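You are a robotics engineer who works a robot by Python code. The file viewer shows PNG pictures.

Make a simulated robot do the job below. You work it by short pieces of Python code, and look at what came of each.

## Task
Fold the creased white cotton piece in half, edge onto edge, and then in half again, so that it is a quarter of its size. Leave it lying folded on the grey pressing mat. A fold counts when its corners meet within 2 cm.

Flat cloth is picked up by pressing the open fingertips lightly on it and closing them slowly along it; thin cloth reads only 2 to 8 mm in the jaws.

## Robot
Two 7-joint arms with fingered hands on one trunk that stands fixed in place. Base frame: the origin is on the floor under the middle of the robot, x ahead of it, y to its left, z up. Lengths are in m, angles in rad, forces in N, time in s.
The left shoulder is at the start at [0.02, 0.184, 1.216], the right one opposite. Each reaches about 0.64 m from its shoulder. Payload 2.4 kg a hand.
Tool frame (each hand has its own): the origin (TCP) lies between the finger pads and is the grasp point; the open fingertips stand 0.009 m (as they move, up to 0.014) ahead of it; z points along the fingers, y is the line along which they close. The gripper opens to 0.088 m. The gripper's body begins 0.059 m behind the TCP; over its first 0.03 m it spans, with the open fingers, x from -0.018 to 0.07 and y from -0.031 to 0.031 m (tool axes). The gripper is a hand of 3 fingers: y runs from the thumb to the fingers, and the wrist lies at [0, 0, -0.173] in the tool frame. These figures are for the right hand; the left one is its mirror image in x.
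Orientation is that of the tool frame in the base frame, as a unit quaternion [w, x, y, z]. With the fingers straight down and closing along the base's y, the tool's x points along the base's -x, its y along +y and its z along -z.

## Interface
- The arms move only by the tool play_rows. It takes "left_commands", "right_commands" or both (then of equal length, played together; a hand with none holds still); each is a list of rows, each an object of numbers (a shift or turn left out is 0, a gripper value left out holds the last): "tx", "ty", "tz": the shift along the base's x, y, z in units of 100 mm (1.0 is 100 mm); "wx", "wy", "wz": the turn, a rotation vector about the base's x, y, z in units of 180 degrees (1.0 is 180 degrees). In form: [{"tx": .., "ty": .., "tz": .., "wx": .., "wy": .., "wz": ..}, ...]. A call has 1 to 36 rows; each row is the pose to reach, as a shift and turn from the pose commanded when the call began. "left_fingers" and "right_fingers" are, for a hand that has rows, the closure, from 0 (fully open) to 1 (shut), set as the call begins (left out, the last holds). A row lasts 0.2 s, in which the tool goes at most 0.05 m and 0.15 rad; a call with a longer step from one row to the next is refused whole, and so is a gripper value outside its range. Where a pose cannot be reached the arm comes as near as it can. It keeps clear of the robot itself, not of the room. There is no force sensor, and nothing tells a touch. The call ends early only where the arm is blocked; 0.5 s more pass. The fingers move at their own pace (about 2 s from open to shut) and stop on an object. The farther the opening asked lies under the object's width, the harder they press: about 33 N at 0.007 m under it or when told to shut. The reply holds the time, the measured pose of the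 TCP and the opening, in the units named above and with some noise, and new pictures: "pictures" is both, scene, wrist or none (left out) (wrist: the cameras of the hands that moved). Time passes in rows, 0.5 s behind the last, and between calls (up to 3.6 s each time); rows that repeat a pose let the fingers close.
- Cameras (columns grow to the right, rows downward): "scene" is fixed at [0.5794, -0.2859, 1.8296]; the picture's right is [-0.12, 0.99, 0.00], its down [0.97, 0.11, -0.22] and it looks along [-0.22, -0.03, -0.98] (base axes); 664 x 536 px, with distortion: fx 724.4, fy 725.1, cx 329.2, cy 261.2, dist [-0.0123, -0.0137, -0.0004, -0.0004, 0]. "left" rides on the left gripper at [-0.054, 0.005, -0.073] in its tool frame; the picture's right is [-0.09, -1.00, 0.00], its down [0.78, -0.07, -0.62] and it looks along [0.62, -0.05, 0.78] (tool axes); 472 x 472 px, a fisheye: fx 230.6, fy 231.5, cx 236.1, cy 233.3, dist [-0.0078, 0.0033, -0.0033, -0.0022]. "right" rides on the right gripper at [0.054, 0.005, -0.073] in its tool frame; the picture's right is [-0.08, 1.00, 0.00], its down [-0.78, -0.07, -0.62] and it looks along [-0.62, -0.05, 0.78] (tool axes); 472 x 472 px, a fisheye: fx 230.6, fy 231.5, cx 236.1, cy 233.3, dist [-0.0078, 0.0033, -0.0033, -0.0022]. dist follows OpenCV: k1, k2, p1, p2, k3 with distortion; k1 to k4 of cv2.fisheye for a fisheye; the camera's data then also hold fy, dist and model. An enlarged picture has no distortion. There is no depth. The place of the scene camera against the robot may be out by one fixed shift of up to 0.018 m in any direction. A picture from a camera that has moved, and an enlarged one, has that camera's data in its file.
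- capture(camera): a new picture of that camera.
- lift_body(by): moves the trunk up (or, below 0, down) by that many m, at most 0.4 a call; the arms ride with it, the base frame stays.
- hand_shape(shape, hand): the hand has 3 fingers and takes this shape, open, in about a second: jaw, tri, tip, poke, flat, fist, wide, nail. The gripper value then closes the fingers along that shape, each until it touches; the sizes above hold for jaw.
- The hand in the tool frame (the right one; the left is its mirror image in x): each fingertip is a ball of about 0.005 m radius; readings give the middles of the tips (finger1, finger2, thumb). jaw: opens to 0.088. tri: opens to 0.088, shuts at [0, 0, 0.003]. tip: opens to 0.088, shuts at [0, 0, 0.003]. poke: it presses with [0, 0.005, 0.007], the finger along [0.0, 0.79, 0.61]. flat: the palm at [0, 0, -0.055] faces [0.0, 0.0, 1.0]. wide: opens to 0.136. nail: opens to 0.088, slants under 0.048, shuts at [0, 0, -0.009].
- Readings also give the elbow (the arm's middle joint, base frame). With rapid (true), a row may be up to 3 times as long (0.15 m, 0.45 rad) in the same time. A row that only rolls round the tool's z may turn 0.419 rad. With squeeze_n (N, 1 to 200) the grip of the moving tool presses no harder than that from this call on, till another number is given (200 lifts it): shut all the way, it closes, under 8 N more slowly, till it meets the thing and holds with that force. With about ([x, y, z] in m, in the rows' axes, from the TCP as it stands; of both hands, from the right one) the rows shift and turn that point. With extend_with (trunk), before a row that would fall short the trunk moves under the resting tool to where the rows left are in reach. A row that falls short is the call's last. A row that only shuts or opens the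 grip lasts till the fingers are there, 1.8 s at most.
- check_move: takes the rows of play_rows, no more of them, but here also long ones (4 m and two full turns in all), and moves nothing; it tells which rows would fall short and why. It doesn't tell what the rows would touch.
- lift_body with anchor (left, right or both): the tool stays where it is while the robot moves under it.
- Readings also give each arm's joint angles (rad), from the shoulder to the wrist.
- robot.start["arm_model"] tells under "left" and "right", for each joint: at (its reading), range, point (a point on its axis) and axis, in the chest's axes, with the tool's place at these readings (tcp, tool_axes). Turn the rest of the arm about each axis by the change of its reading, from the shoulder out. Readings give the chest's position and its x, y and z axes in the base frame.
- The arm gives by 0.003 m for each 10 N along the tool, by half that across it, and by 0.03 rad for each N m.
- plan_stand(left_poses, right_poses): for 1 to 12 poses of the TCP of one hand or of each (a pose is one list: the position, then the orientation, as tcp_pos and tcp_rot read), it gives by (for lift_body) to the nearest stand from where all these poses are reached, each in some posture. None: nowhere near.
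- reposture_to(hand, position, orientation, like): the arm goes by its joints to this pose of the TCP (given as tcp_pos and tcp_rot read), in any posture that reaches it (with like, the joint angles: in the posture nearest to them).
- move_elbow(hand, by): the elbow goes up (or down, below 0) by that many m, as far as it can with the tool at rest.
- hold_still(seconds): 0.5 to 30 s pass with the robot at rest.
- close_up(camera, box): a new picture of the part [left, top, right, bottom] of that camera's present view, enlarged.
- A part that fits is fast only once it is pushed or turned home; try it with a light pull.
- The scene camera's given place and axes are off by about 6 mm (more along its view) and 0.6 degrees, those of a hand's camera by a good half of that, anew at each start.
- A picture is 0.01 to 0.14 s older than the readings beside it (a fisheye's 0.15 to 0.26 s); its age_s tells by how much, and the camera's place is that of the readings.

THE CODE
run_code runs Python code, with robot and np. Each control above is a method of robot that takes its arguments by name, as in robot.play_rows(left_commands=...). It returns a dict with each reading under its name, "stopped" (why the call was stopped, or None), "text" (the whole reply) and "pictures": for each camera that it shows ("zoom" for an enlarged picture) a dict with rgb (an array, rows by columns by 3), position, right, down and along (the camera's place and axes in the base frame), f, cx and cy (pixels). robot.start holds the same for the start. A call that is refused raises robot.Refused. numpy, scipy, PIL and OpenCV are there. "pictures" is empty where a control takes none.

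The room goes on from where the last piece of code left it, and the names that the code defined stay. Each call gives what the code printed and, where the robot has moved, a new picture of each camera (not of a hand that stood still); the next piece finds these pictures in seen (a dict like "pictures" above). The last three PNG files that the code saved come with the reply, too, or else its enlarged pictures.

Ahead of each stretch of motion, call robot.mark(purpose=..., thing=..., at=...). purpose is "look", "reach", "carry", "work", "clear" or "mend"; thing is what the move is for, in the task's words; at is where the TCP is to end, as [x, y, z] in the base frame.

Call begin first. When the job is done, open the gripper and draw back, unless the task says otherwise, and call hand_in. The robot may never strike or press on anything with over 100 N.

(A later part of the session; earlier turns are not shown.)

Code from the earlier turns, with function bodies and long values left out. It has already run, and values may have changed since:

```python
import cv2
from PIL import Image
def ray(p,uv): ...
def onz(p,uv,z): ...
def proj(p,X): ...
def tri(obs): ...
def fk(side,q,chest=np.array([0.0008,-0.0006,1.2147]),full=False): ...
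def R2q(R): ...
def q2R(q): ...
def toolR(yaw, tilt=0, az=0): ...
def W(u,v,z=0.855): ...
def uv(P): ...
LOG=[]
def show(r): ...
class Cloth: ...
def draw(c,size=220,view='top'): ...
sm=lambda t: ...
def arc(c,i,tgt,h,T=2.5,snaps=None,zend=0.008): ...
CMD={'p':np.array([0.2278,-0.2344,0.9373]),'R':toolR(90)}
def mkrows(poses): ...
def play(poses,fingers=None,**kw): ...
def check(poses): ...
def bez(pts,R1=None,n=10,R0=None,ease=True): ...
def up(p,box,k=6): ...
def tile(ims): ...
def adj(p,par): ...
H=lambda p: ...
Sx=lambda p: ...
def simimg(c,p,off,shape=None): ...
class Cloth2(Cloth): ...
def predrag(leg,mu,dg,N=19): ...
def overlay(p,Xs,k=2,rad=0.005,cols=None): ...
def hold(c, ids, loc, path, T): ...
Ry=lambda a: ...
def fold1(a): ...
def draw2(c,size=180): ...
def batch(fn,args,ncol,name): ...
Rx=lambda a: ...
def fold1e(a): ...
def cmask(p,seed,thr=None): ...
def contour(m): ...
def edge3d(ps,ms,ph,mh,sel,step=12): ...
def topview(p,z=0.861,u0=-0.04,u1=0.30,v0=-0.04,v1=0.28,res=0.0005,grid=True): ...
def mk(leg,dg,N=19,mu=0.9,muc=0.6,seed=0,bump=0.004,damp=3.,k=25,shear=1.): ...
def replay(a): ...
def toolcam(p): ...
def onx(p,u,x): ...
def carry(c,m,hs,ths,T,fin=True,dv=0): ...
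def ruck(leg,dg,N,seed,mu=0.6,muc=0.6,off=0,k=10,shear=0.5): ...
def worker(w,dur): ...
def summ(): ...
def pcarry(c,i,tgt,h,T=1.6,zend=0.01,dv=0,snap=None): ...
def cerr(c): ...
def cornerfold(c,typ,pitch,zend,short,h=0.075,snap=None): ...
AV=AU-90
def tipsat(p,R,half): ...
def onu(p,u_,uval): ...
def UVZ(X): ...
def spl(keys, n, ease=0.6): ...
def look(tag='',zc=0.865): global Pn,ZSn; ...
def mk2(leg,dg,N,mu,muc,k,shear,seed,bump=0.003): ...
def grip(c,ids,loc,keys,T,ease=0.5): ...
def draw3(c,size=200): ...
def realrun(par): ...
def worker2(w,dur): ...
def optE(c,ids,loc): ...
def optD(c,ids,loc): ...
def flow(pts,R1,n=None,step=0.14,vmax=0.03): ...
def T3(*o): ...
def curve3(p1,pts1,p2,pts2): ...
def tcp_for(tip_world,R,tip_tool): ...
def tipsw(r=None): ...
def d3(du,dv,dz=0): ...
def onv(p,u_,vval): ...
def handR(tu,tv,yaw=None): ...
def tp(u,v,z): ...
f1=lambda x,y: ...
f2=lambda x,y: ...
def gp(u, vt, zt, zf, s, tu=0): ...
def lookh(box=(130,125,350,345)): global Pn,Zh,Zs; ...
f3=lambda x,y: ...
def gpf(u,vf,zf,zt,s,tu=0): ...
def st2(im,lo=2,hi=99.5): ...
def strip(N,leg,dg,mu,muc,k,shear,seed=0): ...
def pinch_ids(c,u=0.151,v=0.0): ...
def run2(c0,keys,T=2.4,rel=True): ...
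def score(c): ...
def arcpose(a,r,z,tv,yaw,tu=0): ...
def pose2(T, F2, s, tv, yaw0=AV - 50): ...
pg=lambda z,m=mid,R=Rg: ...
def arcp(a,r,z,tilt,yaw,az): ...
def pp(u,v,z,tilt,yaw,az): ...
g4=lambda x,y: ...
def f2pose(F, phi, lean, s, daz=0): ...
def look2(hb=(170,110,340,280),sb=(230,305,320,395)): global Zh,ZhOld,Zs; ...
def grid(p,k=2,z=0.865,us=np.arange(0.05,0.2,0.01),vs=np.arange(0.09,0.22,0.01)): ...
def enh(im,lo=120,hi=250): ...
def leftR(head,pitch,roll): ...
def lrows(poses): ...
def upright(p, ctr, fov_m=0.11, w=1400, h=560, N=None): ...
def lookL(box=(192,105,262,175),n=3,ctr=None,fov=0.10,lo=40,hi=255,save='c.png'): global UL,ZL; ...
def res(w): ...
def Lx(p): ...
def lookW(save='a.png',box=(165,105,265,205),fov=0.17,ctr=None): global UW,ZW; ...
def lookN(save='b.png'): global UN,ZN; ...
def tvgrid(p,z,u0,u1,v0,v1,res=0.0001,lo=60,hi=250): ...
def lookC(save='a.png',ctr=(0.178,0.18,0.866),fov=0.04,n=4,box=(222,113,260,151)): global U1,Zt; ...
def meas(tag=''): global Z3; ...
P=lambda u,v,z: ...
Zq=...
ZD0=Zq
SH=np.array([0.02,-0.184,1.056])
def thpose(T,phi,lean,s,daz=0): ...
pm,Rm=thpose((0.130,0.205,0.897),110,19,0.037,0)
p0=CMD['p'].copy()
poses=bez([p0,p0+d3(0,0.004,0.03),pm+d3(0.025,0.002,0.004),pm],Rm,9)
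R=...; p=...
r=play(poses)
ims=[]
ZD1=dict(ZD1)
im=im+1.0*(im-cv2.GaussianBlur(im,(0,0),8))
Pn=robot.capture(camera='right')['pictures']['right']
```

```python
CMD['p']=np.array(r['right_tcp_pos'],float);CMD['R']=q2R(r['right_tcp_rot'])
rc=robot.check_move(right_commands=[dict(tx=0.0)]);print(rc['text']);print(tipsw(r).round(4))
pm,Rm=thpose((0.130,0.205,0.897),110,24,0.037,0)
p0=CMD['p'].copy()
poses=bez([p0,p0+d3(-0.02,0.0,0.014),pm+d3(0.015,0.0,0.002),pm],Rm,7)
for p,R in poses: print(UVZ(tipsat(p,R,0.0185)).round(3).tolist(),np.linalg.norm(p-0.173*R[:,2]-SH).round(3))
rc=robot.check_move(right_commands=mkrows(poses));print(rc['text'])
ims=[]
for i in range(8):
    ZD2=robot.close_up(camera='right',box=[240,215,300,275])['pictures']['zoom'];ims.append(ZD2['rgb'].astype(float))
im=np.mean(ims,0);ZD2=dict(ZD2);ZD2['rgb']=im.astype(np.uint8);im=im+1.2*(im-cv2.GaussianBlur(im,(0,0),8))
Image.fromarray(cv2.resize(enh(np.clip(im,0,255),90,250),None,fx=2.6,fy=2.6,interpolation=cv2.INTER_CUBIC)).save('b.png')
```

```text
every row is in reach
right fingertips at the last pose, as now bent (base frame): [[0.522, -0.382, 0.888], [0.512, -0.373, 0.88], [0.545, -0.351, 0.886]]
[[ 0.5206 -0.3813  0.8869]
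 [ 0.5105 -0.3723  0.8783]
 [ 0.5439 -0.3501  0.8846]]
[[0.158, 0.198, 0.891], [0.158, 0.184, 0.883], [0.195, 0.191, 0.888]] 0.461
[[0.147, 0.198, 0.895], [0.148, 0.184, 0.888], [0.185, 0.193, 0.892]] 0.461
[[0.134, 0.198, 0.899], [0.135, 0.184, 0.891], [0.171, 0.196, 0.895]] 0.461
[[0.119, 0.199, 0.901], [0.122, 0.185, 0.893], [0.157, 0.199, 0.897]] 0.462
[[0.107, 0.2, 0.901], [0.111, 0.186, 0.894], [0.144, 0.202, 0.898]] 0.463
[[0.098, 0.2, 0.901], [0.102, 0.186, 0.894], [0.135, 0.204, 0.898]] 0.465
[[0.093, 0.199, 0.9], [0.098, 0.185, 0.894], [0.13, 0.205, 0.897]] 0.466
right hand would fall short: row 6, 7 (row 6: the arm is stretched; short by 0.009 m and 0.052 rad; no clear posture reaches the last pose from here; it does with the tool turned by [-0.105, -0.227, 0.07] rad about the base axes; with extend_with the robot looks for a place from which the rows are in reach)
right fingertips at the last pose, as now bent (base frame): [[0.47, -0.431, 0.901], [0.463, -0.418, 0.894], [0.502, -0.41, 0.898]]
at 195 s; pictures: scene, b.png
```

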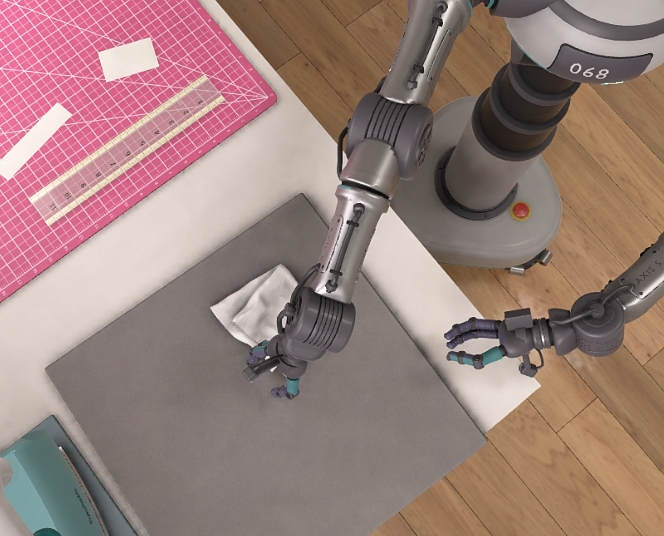

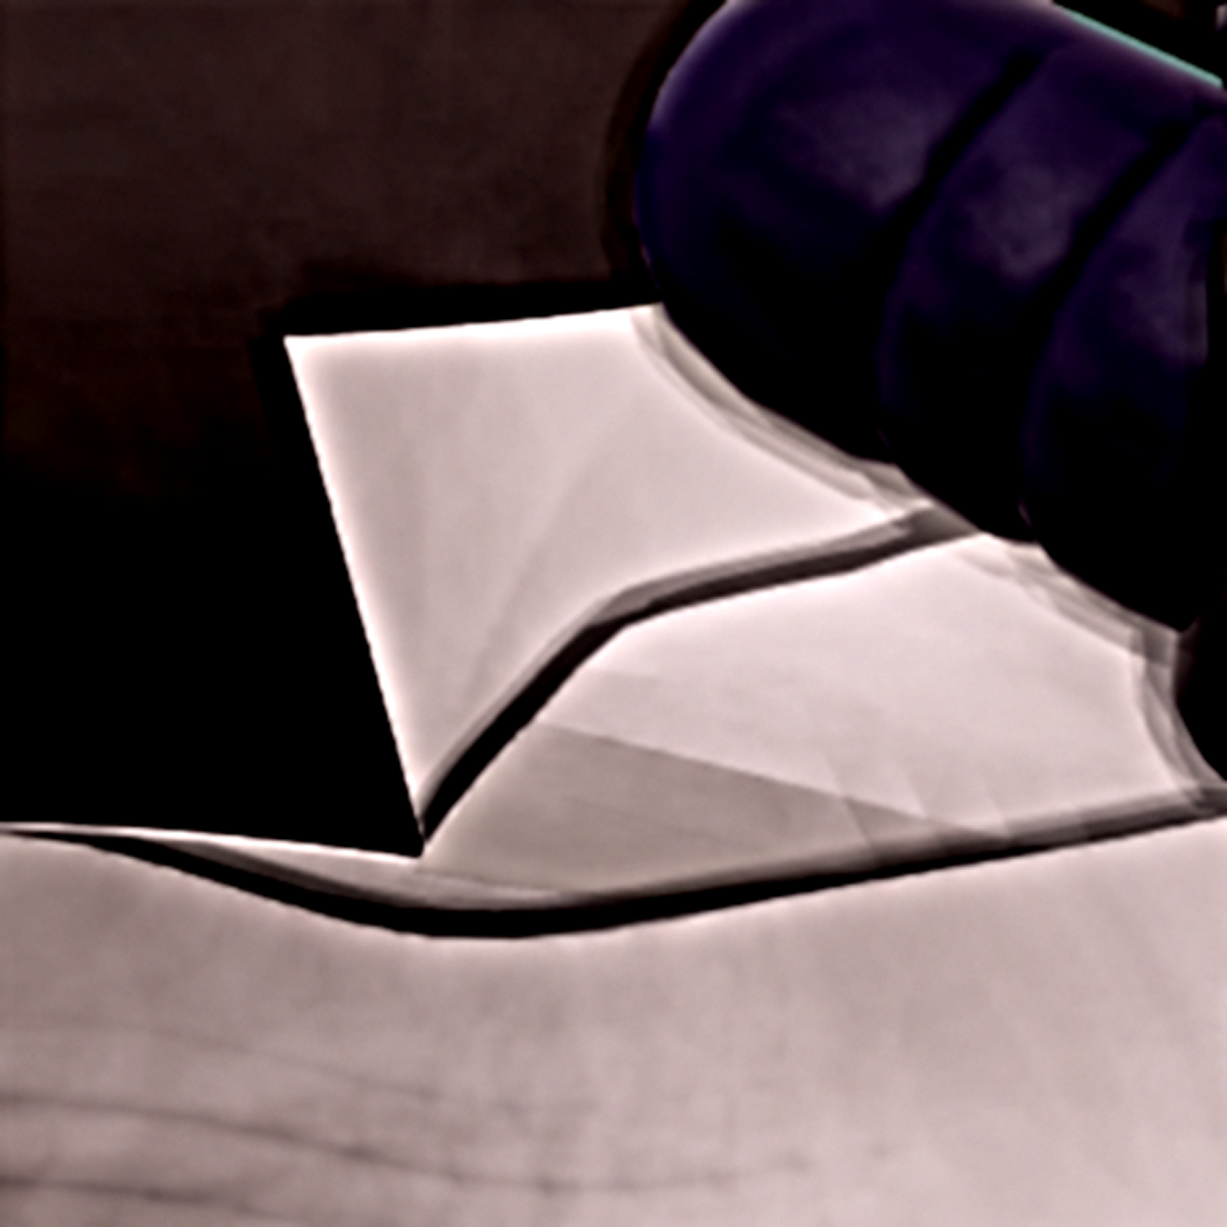

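```python
CMD['p']=CMD['p']+np.array([0.0013,-0.0008,0.0013])
pm,Rm=thpose((0.127,0.205,0.897),110,29,0.037,0)
p0=CMD['p'].copy()
poses=bez([p0,p0+d3(-0.022,-0.002,0.013),pm+d3(0.015,-0.002,0.002),pm],Rm,7)
print([np.linalg.norm(p-0.173*R[:,2]-SH).round(3) for p,R in poses])
rc=robot.check_move(right_commands=mkrows(poses));print(rc['text'])
def avg(cam,box,n=6):
    ims=[]
    for i in range(n):
        Z=robot.close_up(camera=cam,box=[int(x) for x in box])['pictures']['zoom'];ims.append(Z['rgb'].astype(float))
    Z=dict(Z);Z['rgb']=np.mean(ims,0).astype(np.uint8);return Z
def sharp(rgb,lo=90,hi=250,s=8,k=1.2,z=2.6):
    im=rgb.astype(float);im=im+k*(im-cv2.GaussianBlur(im,(0,0),s))
    return cv2.resize(enh(np.clip(im,0,255),lo,hi),None,fx=z,fy=z,interpolation=cv2.INTER_CUBIC)
if 'every row' in rc['text']:
    robot.mark(purpose='mend',thing='white cotton piece (upper half turned inward)',at=[float(x) for x in pm])
    r=play(poses)
    ZD1=avg('scene',[250,325,310,385]);q=dict(ZD1);q['rgb']=sharp(ZD1['rgb'],40,290,8,0.8,1)
    Image.fromarray(tvgrid(Sx(q),0.868,0.15,0.21,0.15,0.20,res=0.00005)).save('a.png')
    Pn=robot.capture(camera='right')['pictures']['right']
    c=proj(H(Pn),W(0.172,0.176,0.868))[0];print(c)
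    ZD3=avg('right',[c[0]-35,c[1]-35,c[0]+35,c[1]+35])
    Image.fromarray(sharp(ZD3['rgb'])).save('b.png')
```

```text
[np.float64(0.461), np.float64(0.458), np.float64(0.456), np.float64(0.454), np.float64(0.454), np.float64(0.454), np.float64(0.455)]
every row is in reach
right fingertips at the last pose, as now bent (base frame): [[0.466, -0.432, 0.9], [0.46, -0.42, 0.893], [0.498, -0.411, 0.897]]
t 197.1 stop None pos [0.4791, -0.4177, 0.9001] rot [0.14, 0.804, -0.539, 0.209] open 0.0265
 tips [[0.0077, 0.0179, 0.0036], [-0.0083, 0.0191, 0.0042], [0.0007, -0.0204, 0.0028]] q [1.873, 0.387, 0.075, 0.614, -0.675, -0.967, 2.686] elbow [0.2403, -0.2713, 1.0987] chest [0.0011, -0.0002, 1.0564]
 err mm [-0.2 -0.1  0.5] deg [-0.12 -0.06  0.12]
[165.18308398 289.89100754]
at 197 s; pictures: scene, right, a.png, b.png
```

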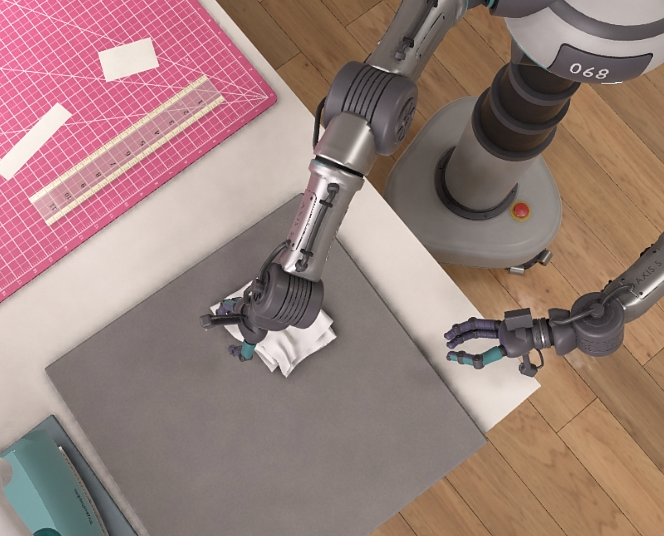

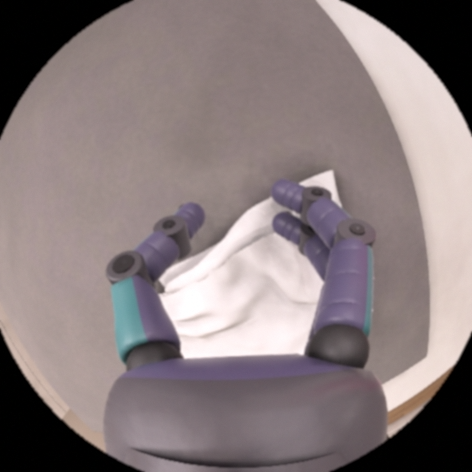

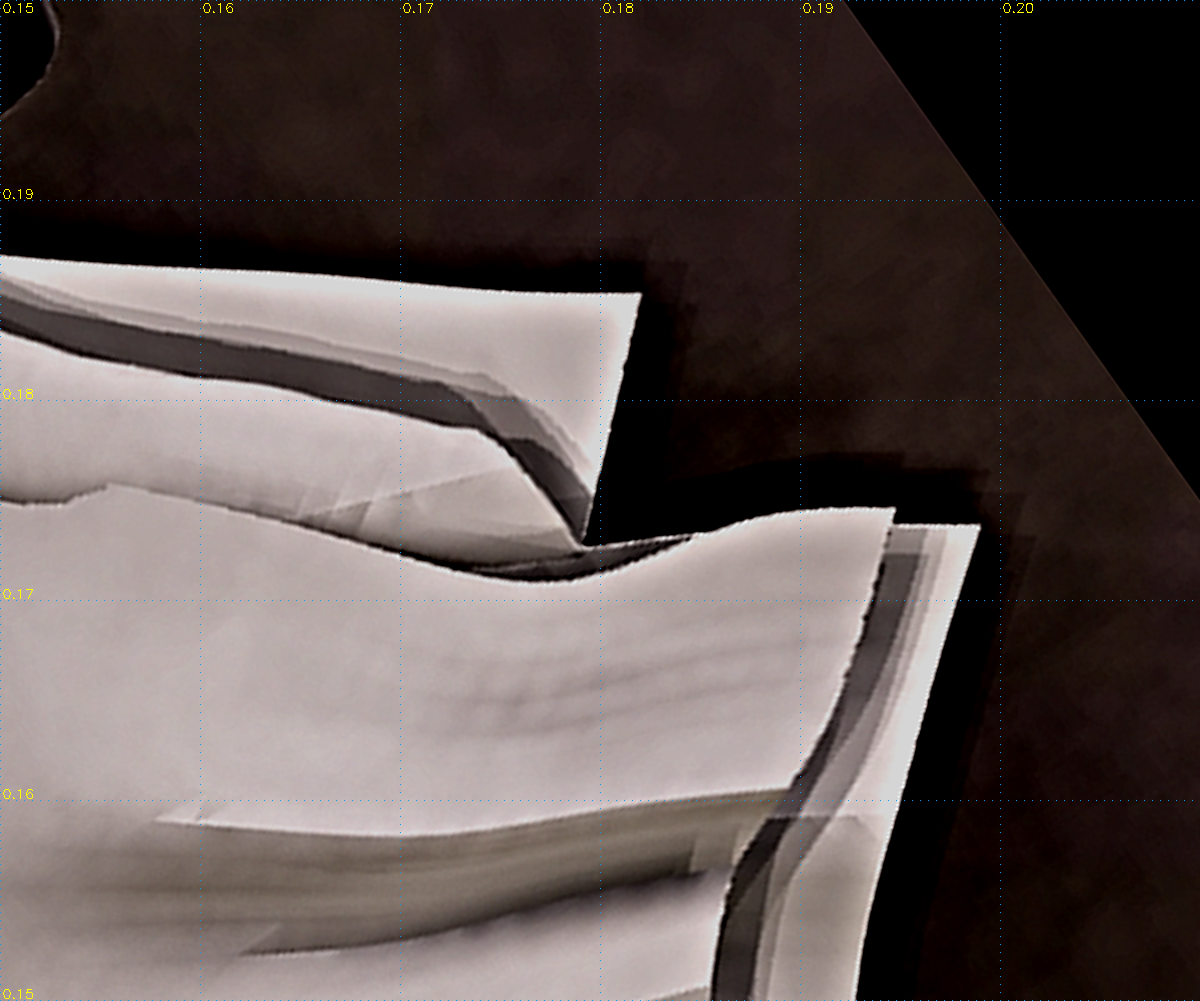

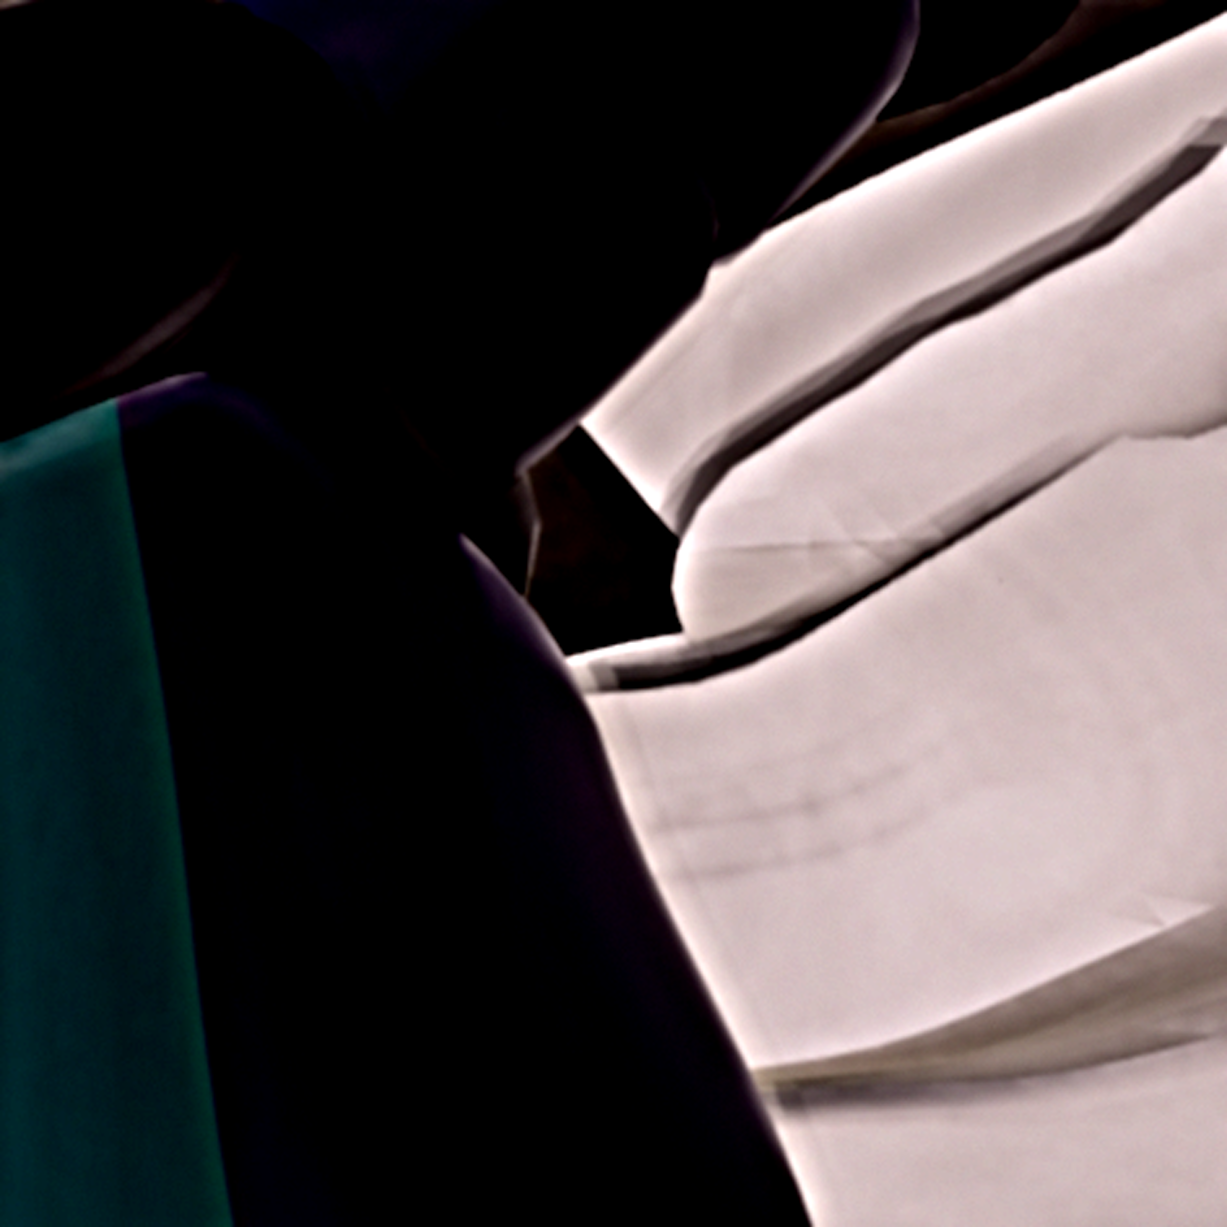

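```python
names=[k for k,v in list(globals().items()) if isinstance(v,dict) and 'rgb' in v and 'position' in v]
for k in names:
    v=globals()[k];print(k,v['rgb'].shape,UVZ(np.array(v['position'])).round(3)[0],round(float(v['f'])),v.get('model'))
print(len(LOG),[ (i,list(x.get('pictures',{}).keys())) for i,x in enumerate(LOG) if x.get('pictures')])
import os;print(os.listdir('.'))
```

```text
0.194 0.072 0.972] 231 fisheye
Z16 (472, 472, 3) [0.188 0.073 0.956] 524 None
ZS16 (536, 664, 3) [0.273 0.167 1.83 ] 4317 None
P16 (472, 472, 3) [0.188 0.073 0.956] 231 fisheye
ZS16f (536, 664, 3) [0.273 0.167 1.83 ] 1494 None
P17 (472, 472, 3) [0.203 0.072 0.955] 231 fisheye
ZS17f (536, 664, 3) [0.273 0.167 1.83 ] 1494 None
Z17 (472, 472, 3) [0.203 0.072 0.955] 524 None
Z18 (472, 472, 3) [0.27  0.061 0.954] 432 None
P18 (472, 472, 3) [0.27  0.061 0.954] 231 fisheye
ZS18 (536, 664, 3) [0.273 0.167 1.83 ] 1494 None
Z19 (472, 472, 3) [0.278 0.065 0.973] 432 None
ZS20 (536, 664, 3) [0.273 0.167 1.83 ] 1494 None
P20 (472, 472, 3) [0.129 0.152 0.972] 231 fisheye
ZS21 (536, 664, 3) [0.273 0.167 1.83 ] 1494 None
ZS22 (536, 664, 3) [0.273 0.167 1.83 ] 1494 None
P22 (472, 472, 3) [0.053 0.134 0.996] 231 fisheye
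Z22 (472, 472, 3) [0.053 0.134 0.996] 248 None
ZS22b (536, 664, 3) [0.273 0.167 1.83 ] 4371 None
Z23 (472, 472, 3) [0.149 0.155 0.993] 458 None
ZS23 (536, 664, 3) [0.273 0.167 1.83 ] 4371 None
Z24 (472, 472, 3) [0.173 0.185 0.968] 458 None
ZS24 (536, 664, 3) [0.273 0.167 1.83 ] 4371 None
Z25 (472, 472, 3) [0.144 0.165 0.983] 475 None
ZS25 (536, 664, 3) [0.273 0.167 1.83 ] 4371 None
Z26 (472, 472, 3) [0.172 0.186 0.968] 475 None
ZS26 (536, 664, 3) [0.273 0.167 1.83 ] 4371 None
ZS27 (536, 664, 3) [0.273 0.167 1.83 ] 1494 None
P27 (472, 472, 3) [ 0.199 -0.066  0.959] 231 fisheye
Z27 (472, 472, 3) [ 0.199 -0.066  0.959] 555 None
ZS27b (536, 664, 3) [0.273 0.167 1.83 ] 4575 None
Z1 (536, 664, 3) [0.273 0.167 1.83 ] 3883 None
SN0 (536, 664, 3) [0.273 0.167 1.83 ] 1494 None
ZN0 (536, 664, 3) [0.273 0.167 1.83 ] 3889 None
H2 (472, 472, 3) [0.177 0.132 0.981] 579 None
Zh (472, 472, 3) [0.188 0.196 0.965] 700 None
Zs (536, 664, 3) [0.273 0.167 1.83 ] 3698 None
H3 (472, 472, 3) [0.209 0.107 0.957] 790 None
Hh (472, 472, 3) [ 0.202 -0.021  0.936] 414 None
H7 (472, 472, 3) [ 0.215 -0.008  0.968] 1339 None
Zp (472, 472, 3) [0.189 0.082 1.004] 464 None
Zp3 (472, 472, 3) [0.189 0.082 1.004] 1092 None
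Hp (472, 472, 3) [0.188 0.081 1.004] 464 None
Hp3 (472, 472, 3) [0.188 0.081 1.004] 1092 None
Z1n (472, 472, 3) [0.178 0.133 0.981] 582 None
Hq (472, 472, 3) [0.178 0.141 0.963] 579 None
H4 (472, 472, 3) [0.209 0.107 0.957] 926 None
Zd (472, 472, 3) [0.207 0.135 0.982] 1099 None
Hd (472, 472, 3) [0.206 0.134 0.982] 1099 None
ZhOld (472, 472, 3) [0.185 0.188 0.98 ] 708 None
PL (472, 472, 3) [ 0.358 -0.076  0.903] 231 fisheye
UL (560, 1400, 3) [ 0.36  -0.079  0.902] 4227 None
U1 (800, 1400, 3) [ 0.36  -0.079  0.902] 11138 None
U2 (800, 1400, 3) [ 0.358 -0.076  0.903] 7277 None
Zt (472, 472, 3) [ 0.36  -0.079  0.902] 1761 None
ZW (472, 472, 3) [ 0.36  -0.079  0.902] 904 None
UW (500, 1400, 3) [ 0.36  -0.079  0.902] 2707 None
ZN (472, 472, 3) [ 0.358 -0.076  0.903] 1386 None
UN (700, 1400, 3) [ 0.358 -0.076  0.903] 5940 None
Zh2 (472, 472, 3) [0.106 0.218 0.991] 673 None
Ps (536, 664, 3) [0.273 0.167 1.83 ] 724 radial
Z (536, 664, 3) [0.273 0.167 1.83 ] 3886 None
Zq (472, 472, 3) [0.188 0.196 0.965] 1713 None
ZD0 (472, 472, 3) [0.188 0.196 0.965] 1713 None
ZD1 (536, 664, 3) [0.273 0.167 1.83 ] 6469 None
ZD2 (472, 472, 3) [0.178 0.2   0.977] 1742 None
ZD3 (472, 472, 3) [0.104 0.208 0.99 ] 1279 None
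108 [(2, ['right']), (3, ['right']), (4, ['right']), (5, ['scene', 'right']), (6, ['scene']), (7, ['scene', 'right']), (8, ['scene', 'right']), (9, ['right']), (10, ['scene', 'right']), (11, ['scene', 'right']), (12, ['scene', 'right']), (13, ['right']), (14, ['scene', 'right']), (15, ['scene', 'right']), (16, ['scene', 'right']), (17, ['scene', 'right']), (18, ['scene', 'right']), (20, ['scene', 'right']), (21, ['scene', 'right']), (22, ['scene', 'right']), (23, ['right']), (24, ['scene', 'right']), (25, ['scene', 'right']), (26, ['right']), (27, ['scene', 'right']), (28, ['right']), (29, ['scene', 'right']), (30, ['scene', 'right']), (31, ['scene', 'right']), (33, ['scene', 'right']), (34, ['scene', 'right']), (35, ['scene', 'right']), (36, ['scene', 'right']), (37, ['scene', 'right']), (38, ['scene', 'right']), (39, ['scene', 'right'])]
['fit_1_112.pk', 'fit_0_113.pk', 'fit_1_36.pk', 'fit_0_39.pk', 'fit_1_95.pk', 'fit_1_97.pk', 'fit_1_1.pk', 'fit_1_2.pk', 'fit_1_31.pk', 'fit_0_64.pk', 'fit_0_98.pk', 'now.json', 'fit_1_55.pk', 'fit_0_69.pk', 'fit_1_62.pk', 'fit_1_74.pk', 'fit_0_117.pk', 'fit_0_14.pk', 'fit_1_101.pk', '.link', 'fit_1_102.pk', 'fit_0_10.pk', 'fit_0_70.pk', 'fit_1_80.pk', 'fit_1_64.pk', 'fit_0_58.pk', 'fit_0_63.pk', 'fit_1_63.pk', 'fit_0_21.pk', 'fit_0_16.pk', 'fit_0_49.pk', 'fit_1_92.pk', 'fit_0_96.pk', 'fit_1_69.pk', 'fit_1_45.pk', 'fit_0_22.pk', 'fit_1_61.pk', 'fit_1_118.pk', 'fit_1_83.pk', 'fit_1_46.pk', 'fit_0_30.pk', 'fit_0_77.pk', 'fit_1_65.pk', 'fit_1_56.pk', 'fit_1_22.pk', 'fit_1_71.pk', 'fit_1_116.pk', 'fit_0_27.pk', 'fit_0_86.pk', 'fit_0_29.pk', 'fit_0_47.pk', 'fit_0_90.pk', 'fit_1_100.pk', 'fit_1_78.pk', 'fit_0_1.pk', 'fit_1_53.pk', 'fit_1_44.pk', 'fit_0_66.pk', '.new', 'fit_0_108.pk', 'fit_0_33.pk', 'fit_1_84.pk', 'fit_0_89.pk', 'fit_1_48.pk',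 'fit_0_72.pk', 'fit_1_73.pk', 'a.png', 'fit_1_72.pk', 'fit_0_95.pk', 'fit_1_35.pk', 'fit_1_52.pk', 'fit_1_51.pk', 'fit_0_91.pk', 'fit_1_99.pk', 'fit_1_37.pk', 'fit_1_33.pk', 'fit_1_30.pk', 'fit_0_61.pk', 'fit_0_7.pk', 'fit_0_0.pk', 'fit_1_13.pk', 'fit_0_74.pk', 'fit_0_34.pk', 'fit_0_12.pk', 'fit_1_3.pk', 'fit_0_92.pk', 'fit_0_41.pk', 'fit_0_13.pk', 'fit_1_47.pk', 'fit_0_20.pk', '.mark', 'fit_1_67.pk', 'fit_0_84.pk', 'fit_1_120.pk', 'fit_0_73.pk', 'fit_0_4.pk', 'fit_0_75.pk', 'fit_1_106.pk', 'fit_0_99.pk', 'fit_1_111.pk', 'fit_0_88.pk', 'fit_0_31.pk', 'c.png', 'fit_0_115.pk', 'fit_1_119.pk', 'fit_0_18.pk', 'fit_1_27.pk', 'fit_1_87.pk', 'fit_1_104.pk', 'fit_0_40.pk', 'fit_1_7.pk', 'fit_0_19.pk', 'fit_0_17.pk', 'fit_1_5.pk', 'fit_1_103.pk', 'fit_1_39.pk', 'fit_0_78.pk', 'fit_1_88.pk', 'fit_0_9.pk', 'fit_0_25.pk', 'fit_0_24.pk', 'fit_0_54.pk', 'fit_0_112.pk', 'fit_0_15.pk', 'fit_1_24.pk', 'fit_1_16.pk', 'fit_0_107.pk', 'fit_1_25.pk', 'fit_1_57.pk', '.shown', 'fit_0_11.pk', 'fit_0_83.pk', 'fit_1_122.pk', 'fit_0_116.pk', 'fit_1_110.pk', 'fit_1_105.pk', 'fit_1_114.pk', 'fit_0_28.pk', 'fit_0_101.pk', 'fit_1_123.pk', 'fit_1_96.pk', 'fit_0_85.pk', 'fit_1_93.pk', 'search1.txt', 'fit_0_36.pk', 'fit_0_5.pk', 'fit_1_76.pk', 'fit_0_100.pk', 'fit_1_40.pk', 'fit_1_117.pk', 'fit_1_79.pk', 'fit_0_71.pk', 'fit_1_124.pk', 'fit_0_80.pk', 'fit_1_89.pk', 'fit_0_102.pk', 'fit_1_91.pk', 'fit_0_55.pk', 'fit_0_59.pk', 'fit_1_42.pk', 'fit_1_12.pk', 'fit_1_9.pk', 'fit_1_43.pk', 'fit_1_10.pk', 'fit_0_32.pk', 'fit_1_115.pk', 'fit_0_38.pk', 'fit_1_121.pk', 'fit_1_11.pk', 'fit_1_41.pk', 'fit_0_103.pk', 'fit_1_94.pk', 'fit_0_2.pk', 'sim1.png', 'fit_0_87.pk', 'fit_0_53.pk', 'fit_1_66.pk', 'fit_1_98.pk', 'fit_1_59.pk', 'fit_0_45.pk', 'fit_1_50.pk', 'sim2.png', 'fit_1_21.pk', 'fit_1_58.pk', 'fit_1_0.pk', 'printed.txt',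 'fit_1_8.pk', 'fit_1_60.pk', 'fit_0_35.pk', 'fit_0_79.pk', 'fit_1_81.pk', 'fit_0_48.pk', 'fit_0_94.pk', 'fit_1_125.pk', 'fit_1_107.pk', 'fit_0_8.pk', 'fit_0_37.pk', 'fit_1_54.pk', 'fit_1_28.pk', 'fit_0_81.pk', 'fit_1_17.pk', 'fit_0_104.pk', 'fit_1_126.pk', 'fit_0_3.pk', 'fit_1_23.pk', 'fit_0_110.pk', 'fit_0_82.pk', 'fit_1_127.pk', 'fit_0_114.pk', 'fit_0_111.pk', 'fit_0_51.pk', 'fit_1_90.pk', 'fit_1_86.pk', 'fit_0_60.pk', 'fit_0_67.pk', 'fit_0_62.pk', 'pics', 'fit_0_6.pk', 'fit_0_93.pk', 'fit_1_108.pk', 'fit_1_109.pk', 'fit_0_46.pk', 'fit_1_113.pk', 'fit_1_34.pk', 'fit_1_68.pk', 'fit_0_65.pk', 'fit_1_49.pk', 'fit_0_43.pk', 'fit_0_105.pk', 'fit_1_38.pk', 'fit_0_42.pk', 'fit_0_68.pk', 'fit_0_76.pk', 'fit_0_26.pk', 'fit_1_70.pk', 'fit_1_20.pk', 'fit_1_26.pk', 'fit_1_75.pk', 'fit_0_23.pk', 'fit_0_120.pk', 'fit_1_29.pk', 'fit_1_4.pk', 'fit_1_15.pk', 'fit_0_119.pk', 'fit_1_14.pk', 'fit_1_6.pk', 'fit_1_82.pk', 'fit_0_57.pk', 'fit_1_85.pk', 'fit_1_77.pk', 'fit_0_52.pk', 'fit_0_97.pk', 'fit_0_50.pk', 'fit_0_106.pk', 'fit_1_32.pk', 'fit_0_109.pk', 'fit_0_118.pk', 'fit_1_19.pk', 'b.png', 'fit_0_44.pk', 'fit_1_18.pk', 'search0.txt', 'fit_0_56.pk']
at 197 s; pictures: none, as the robot has not moved
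```

```python
sc=[k for k in names if abs(globals()[k]['position'][2]-1.83)<0.01 and globals()[k]['f']>1400]
print(sc)
def panel(k,z=0.866,box=(0.09,0.21,0.15,0.22),res=0.00025,cam=Sx):
    im=tvgrid(cam(globals()[k]),z,*box,res=res).copy();cv2.putText(im,k,(10,im.shape[0]-10),0,0.8,(255,255,0),2);return im
def grid(ps,nc):
    while len(ps)%nc: ps.append(np.zeros_like(ps[0]))
    return np.vstack([np.hstack(ps[i:i+nc]) for i in range(0,len(ps),nc)])
Image.fromarray(grid([panel(k) for k in ['ZS18','ZS20','ZS21','ZS22b','ZS23','ZS24','ZS25','ZS26','ZS27','ZS27b','Z1','ZN0']],3)).save('a.png')
```

```text
['Z0', 'q', 'S1', 'Z2', 'ZS', 'Z3', 'Z4', 'ZS5', 'Z6', 'ZS6', 'ZSb', 'ZS7', 'ZS7b', 'ZS8', 'ZS9', 'ZS9f', 'ZS10', 'ZSn', 'ZS11', 'ZS12', 'ZS12b', 'ZS13', 'd13', 'ZS14', 'ZS15', 'ZS16', 'ZS16f', 'ZS17f', 'ZS18', 'ZS20', 'ZS21', 'ZS22', 'ZS22b', 'ZS23', 'ZS24', 'ZS25', 'ZS26', 'ZS27', 'ZS27b', 'Z1', 'SN0', 'ZN0', 'Zs', 'Z', 'ZD1']
at 197 s; pictures: a.png
```

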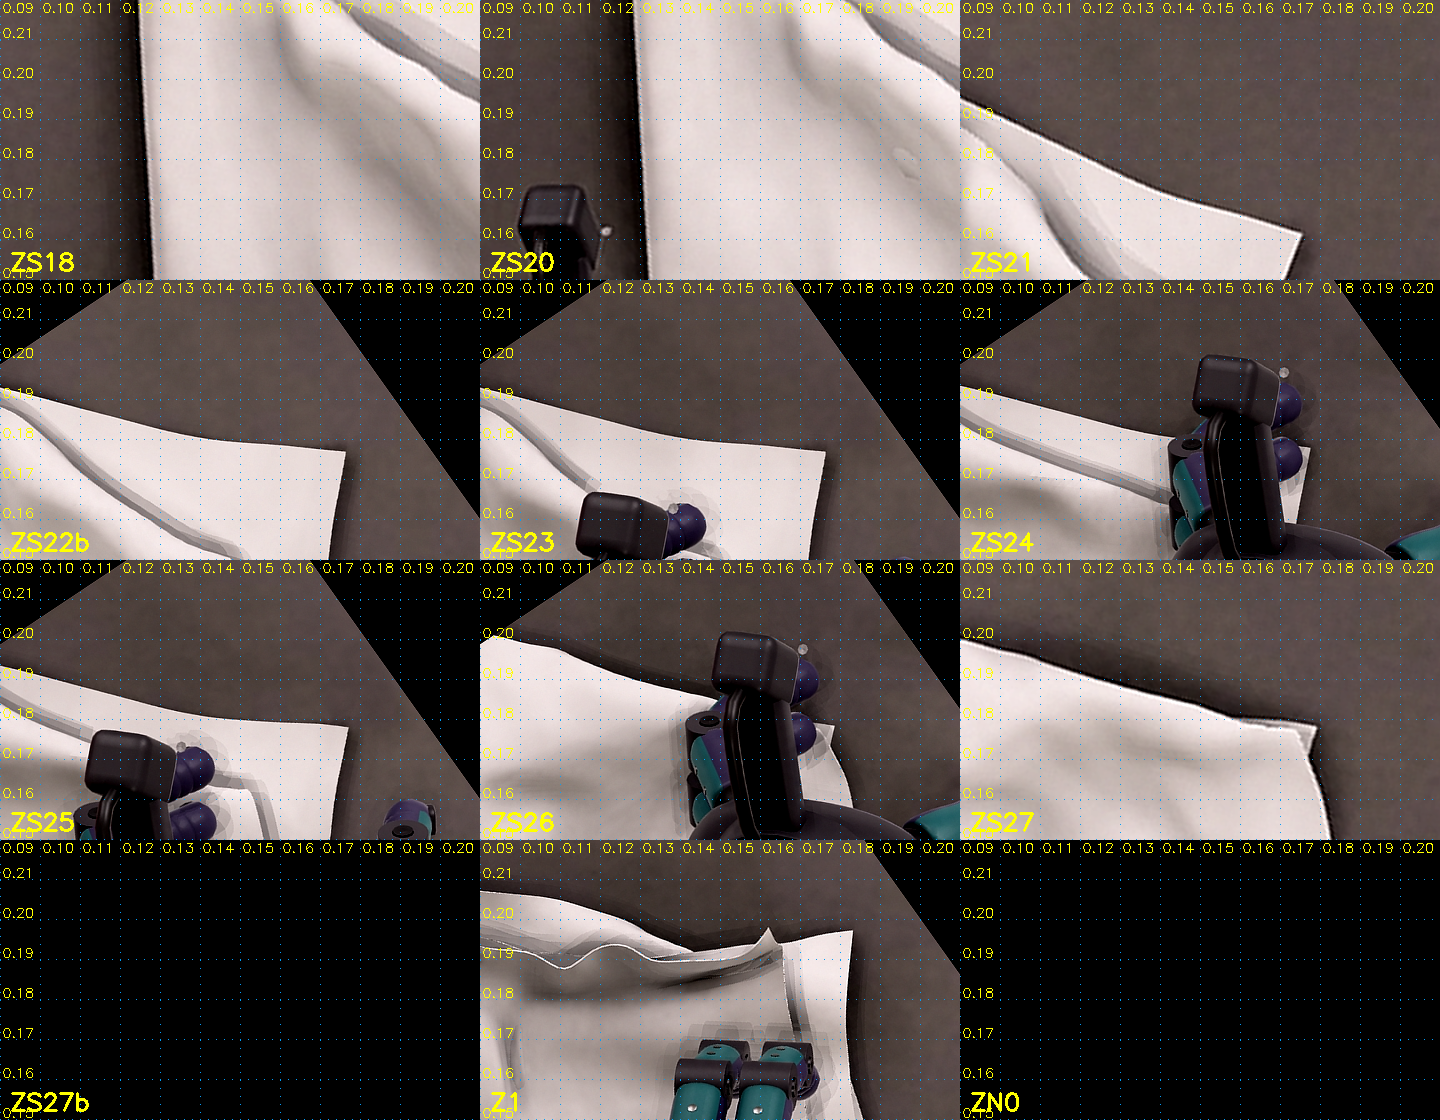

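```python
ps=[panel(k,0.864,(0.02,0.42,-0.02,0.34),0.0006) for k in ['ZS','ZS9f','ZS18','ZS21','ZS22','ZS27']]
Image.fromarray(grid(ps,3)).save('a.png')
def pn(k,box,res,cam):
    q=dict(globals()[k]);q['rgb']=sharp(q['rgb'],60,280,6,1.0,1);im=tvgrid(cam(q),0.866,*box,res=res).copy();cv2.putText(im,k,(10,im.shape[0]-10),0,0.8,(255,255,0),2);return im
box=(0.10,0.19,0.125,0.195)
Image.fromarray(grid([pn('ZS22b',box,0.00013,Sx),pn('Z23',box,0.00013,H),pn('Z25',box,0.00013,H),pn('ZS27',box,0.00013,Sx)],2)).save('b.png')
```

```text
at 197 s; pictures: b.png
```

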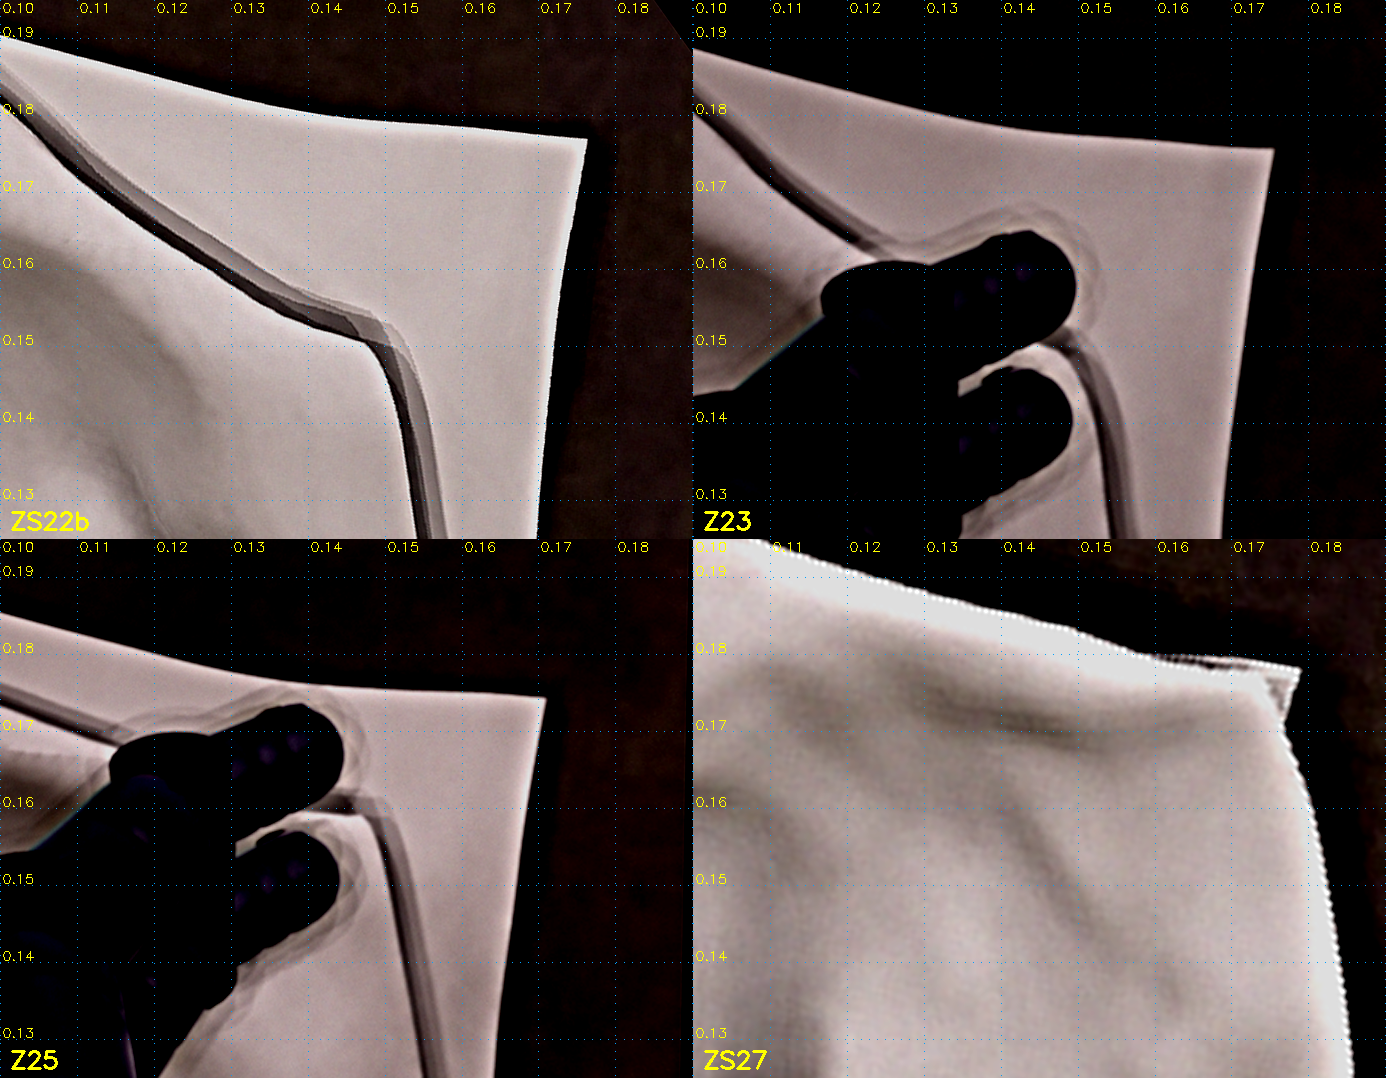

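View a.png

```text
The path a.png is not an absolute path, it should start with `/`. Maybe you meant /a.png?
```

```python
ps=[panel(k,0.864,(0.02,0.42,-0.02,0.36),0.0008) for k in ['S0','ZS9f','ZS18','ZS21','ZS22','ZS27']]
Image.fromarray(grid(ps,3)).save('c.png');print(os.getcwd())
```

```text
/workdir/runs/start0
at 197 s; pictures: c.png
```

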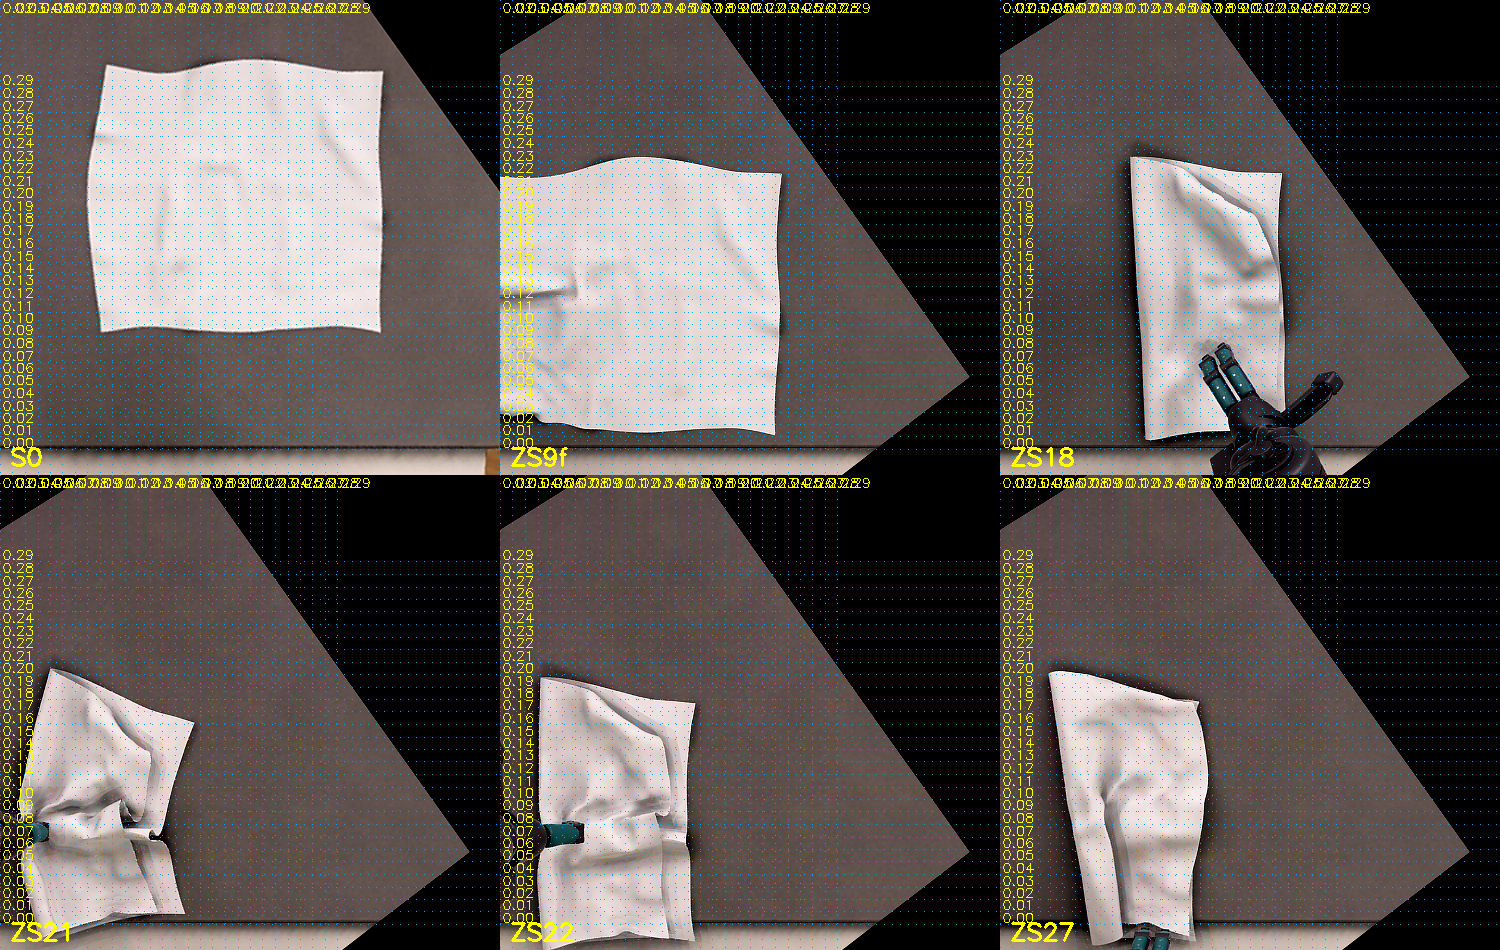

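```python
def pn2(k,box,res,cam,z=0.866):
    q=dict(globals()[k]);q['rgb']=sharp(q['rgb'],60,280,4,1.0,1);im=tvgrid(cam(q),z,*box,res=res).copy();cv2.putText(im,k,(10,im.shape[0]-10),0,0.8,(255,255,0),2);return im
box=(0.06,0.26,0.09,0.25)
Image.fromarray(grid([pn2(k,box,0.0004,Sx) for k in ['ZS11','ZS12','ZS12b','ZS13','ZS14','ZS15','ZS16f','ZS17f','ZS18']],3)).save('c.png')
print([ (k,UVZ(np.array(globals()[k]['position'])).round(3)[0].tolist()) for k in names if globals()[k]['position'][2]<1.5][:40])
```

```text
Traceback (most recent call last):
  File "code214", line 5, in <module>
    print([ (k,UVZ(np.array(globals()[k]['position'])).round(3)[0].tolist()) for k in names if globals()[k]['position'][2]<1.5][:40])
                                                                                               ~~~~~~~~~~~~^^^^^^^^^^^^
TypeError: list indices must be integers or slices, not str
at 197 s; pictures: c.png
```

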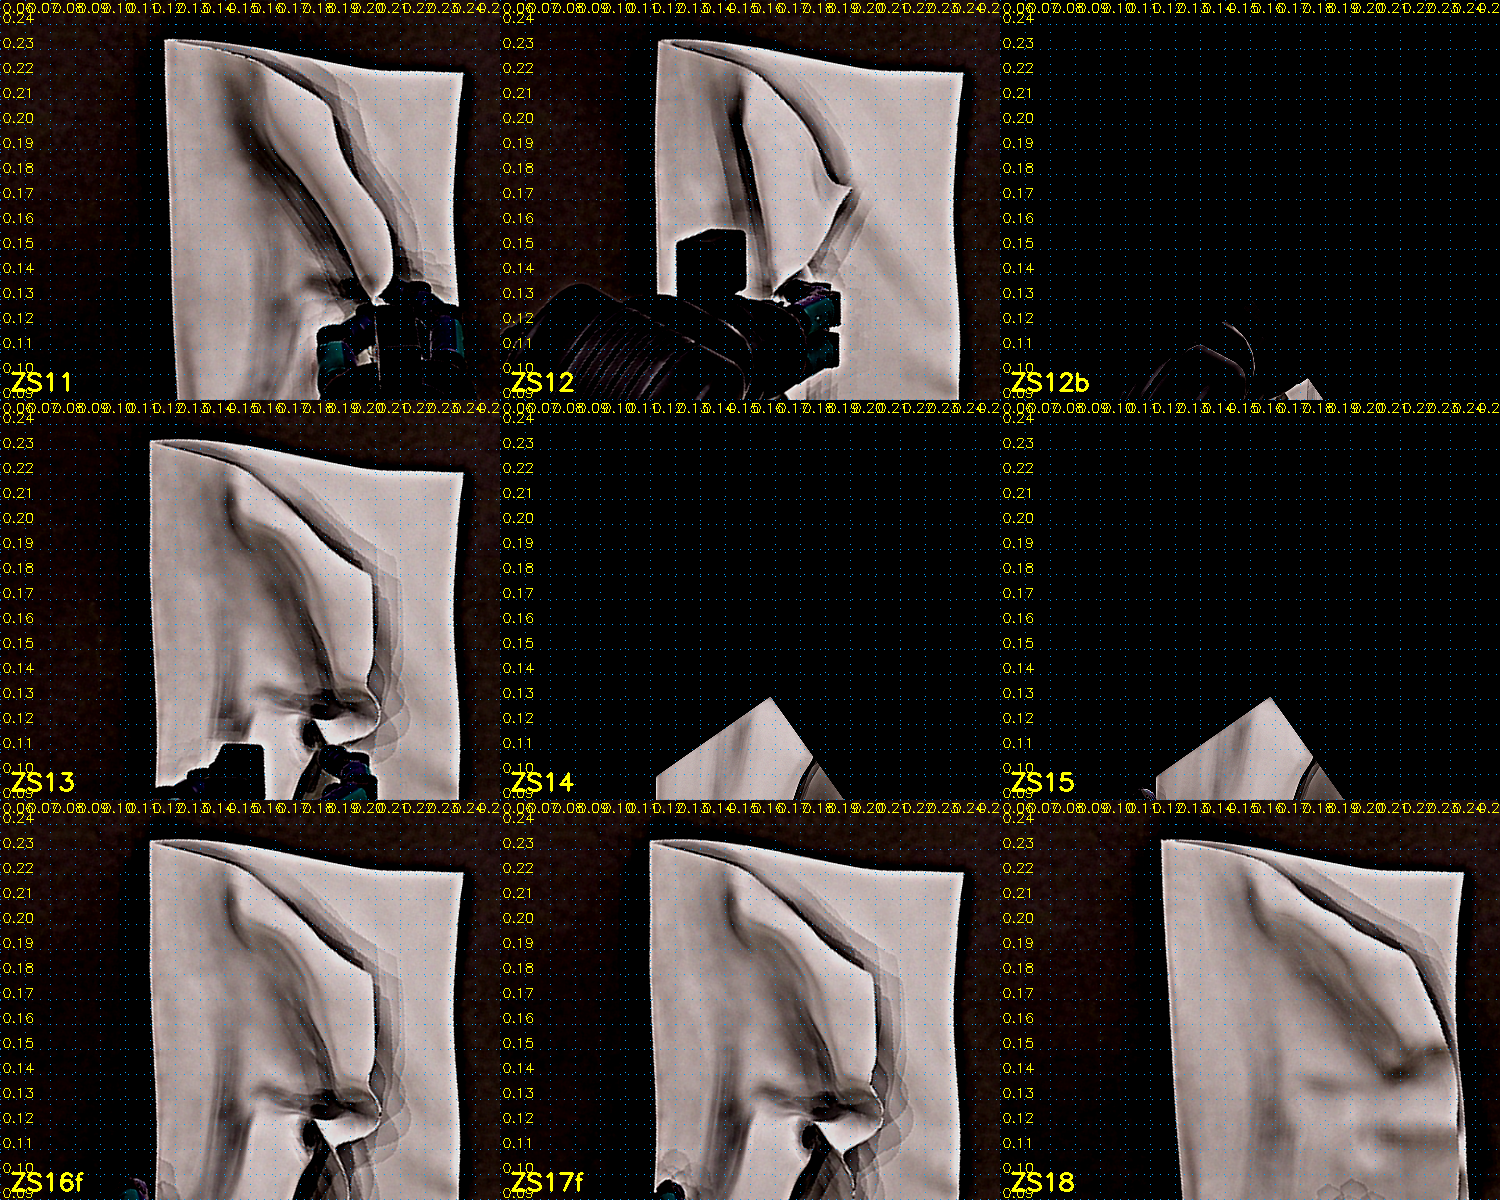

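```python
box=(0.15,0.20,0.16,0.195)
def pv(Z,cam,z,tag):
    q=dict(Z);q['rgb']=sharp(Z['rgb'],70,270,6,1.0,1);im=tvgrid(cam(q),z,*box,res=0.00007).copy();cv2.putText(im,tag,(10,im.shape[0]-10),0,0.8,(255,255,0),2);return im
Image.fromarray(grid([pv(ZD1,Sx,0.863,'scene'),pv(ZD0,H,0.863,'ZD0'),pv(ZD2,H,0.863,'ZD2'),pv(ZD3,H,0.863,'ZD3')],2)).save('a.png')
```

```text
at 197 s; pictures: a.png
```

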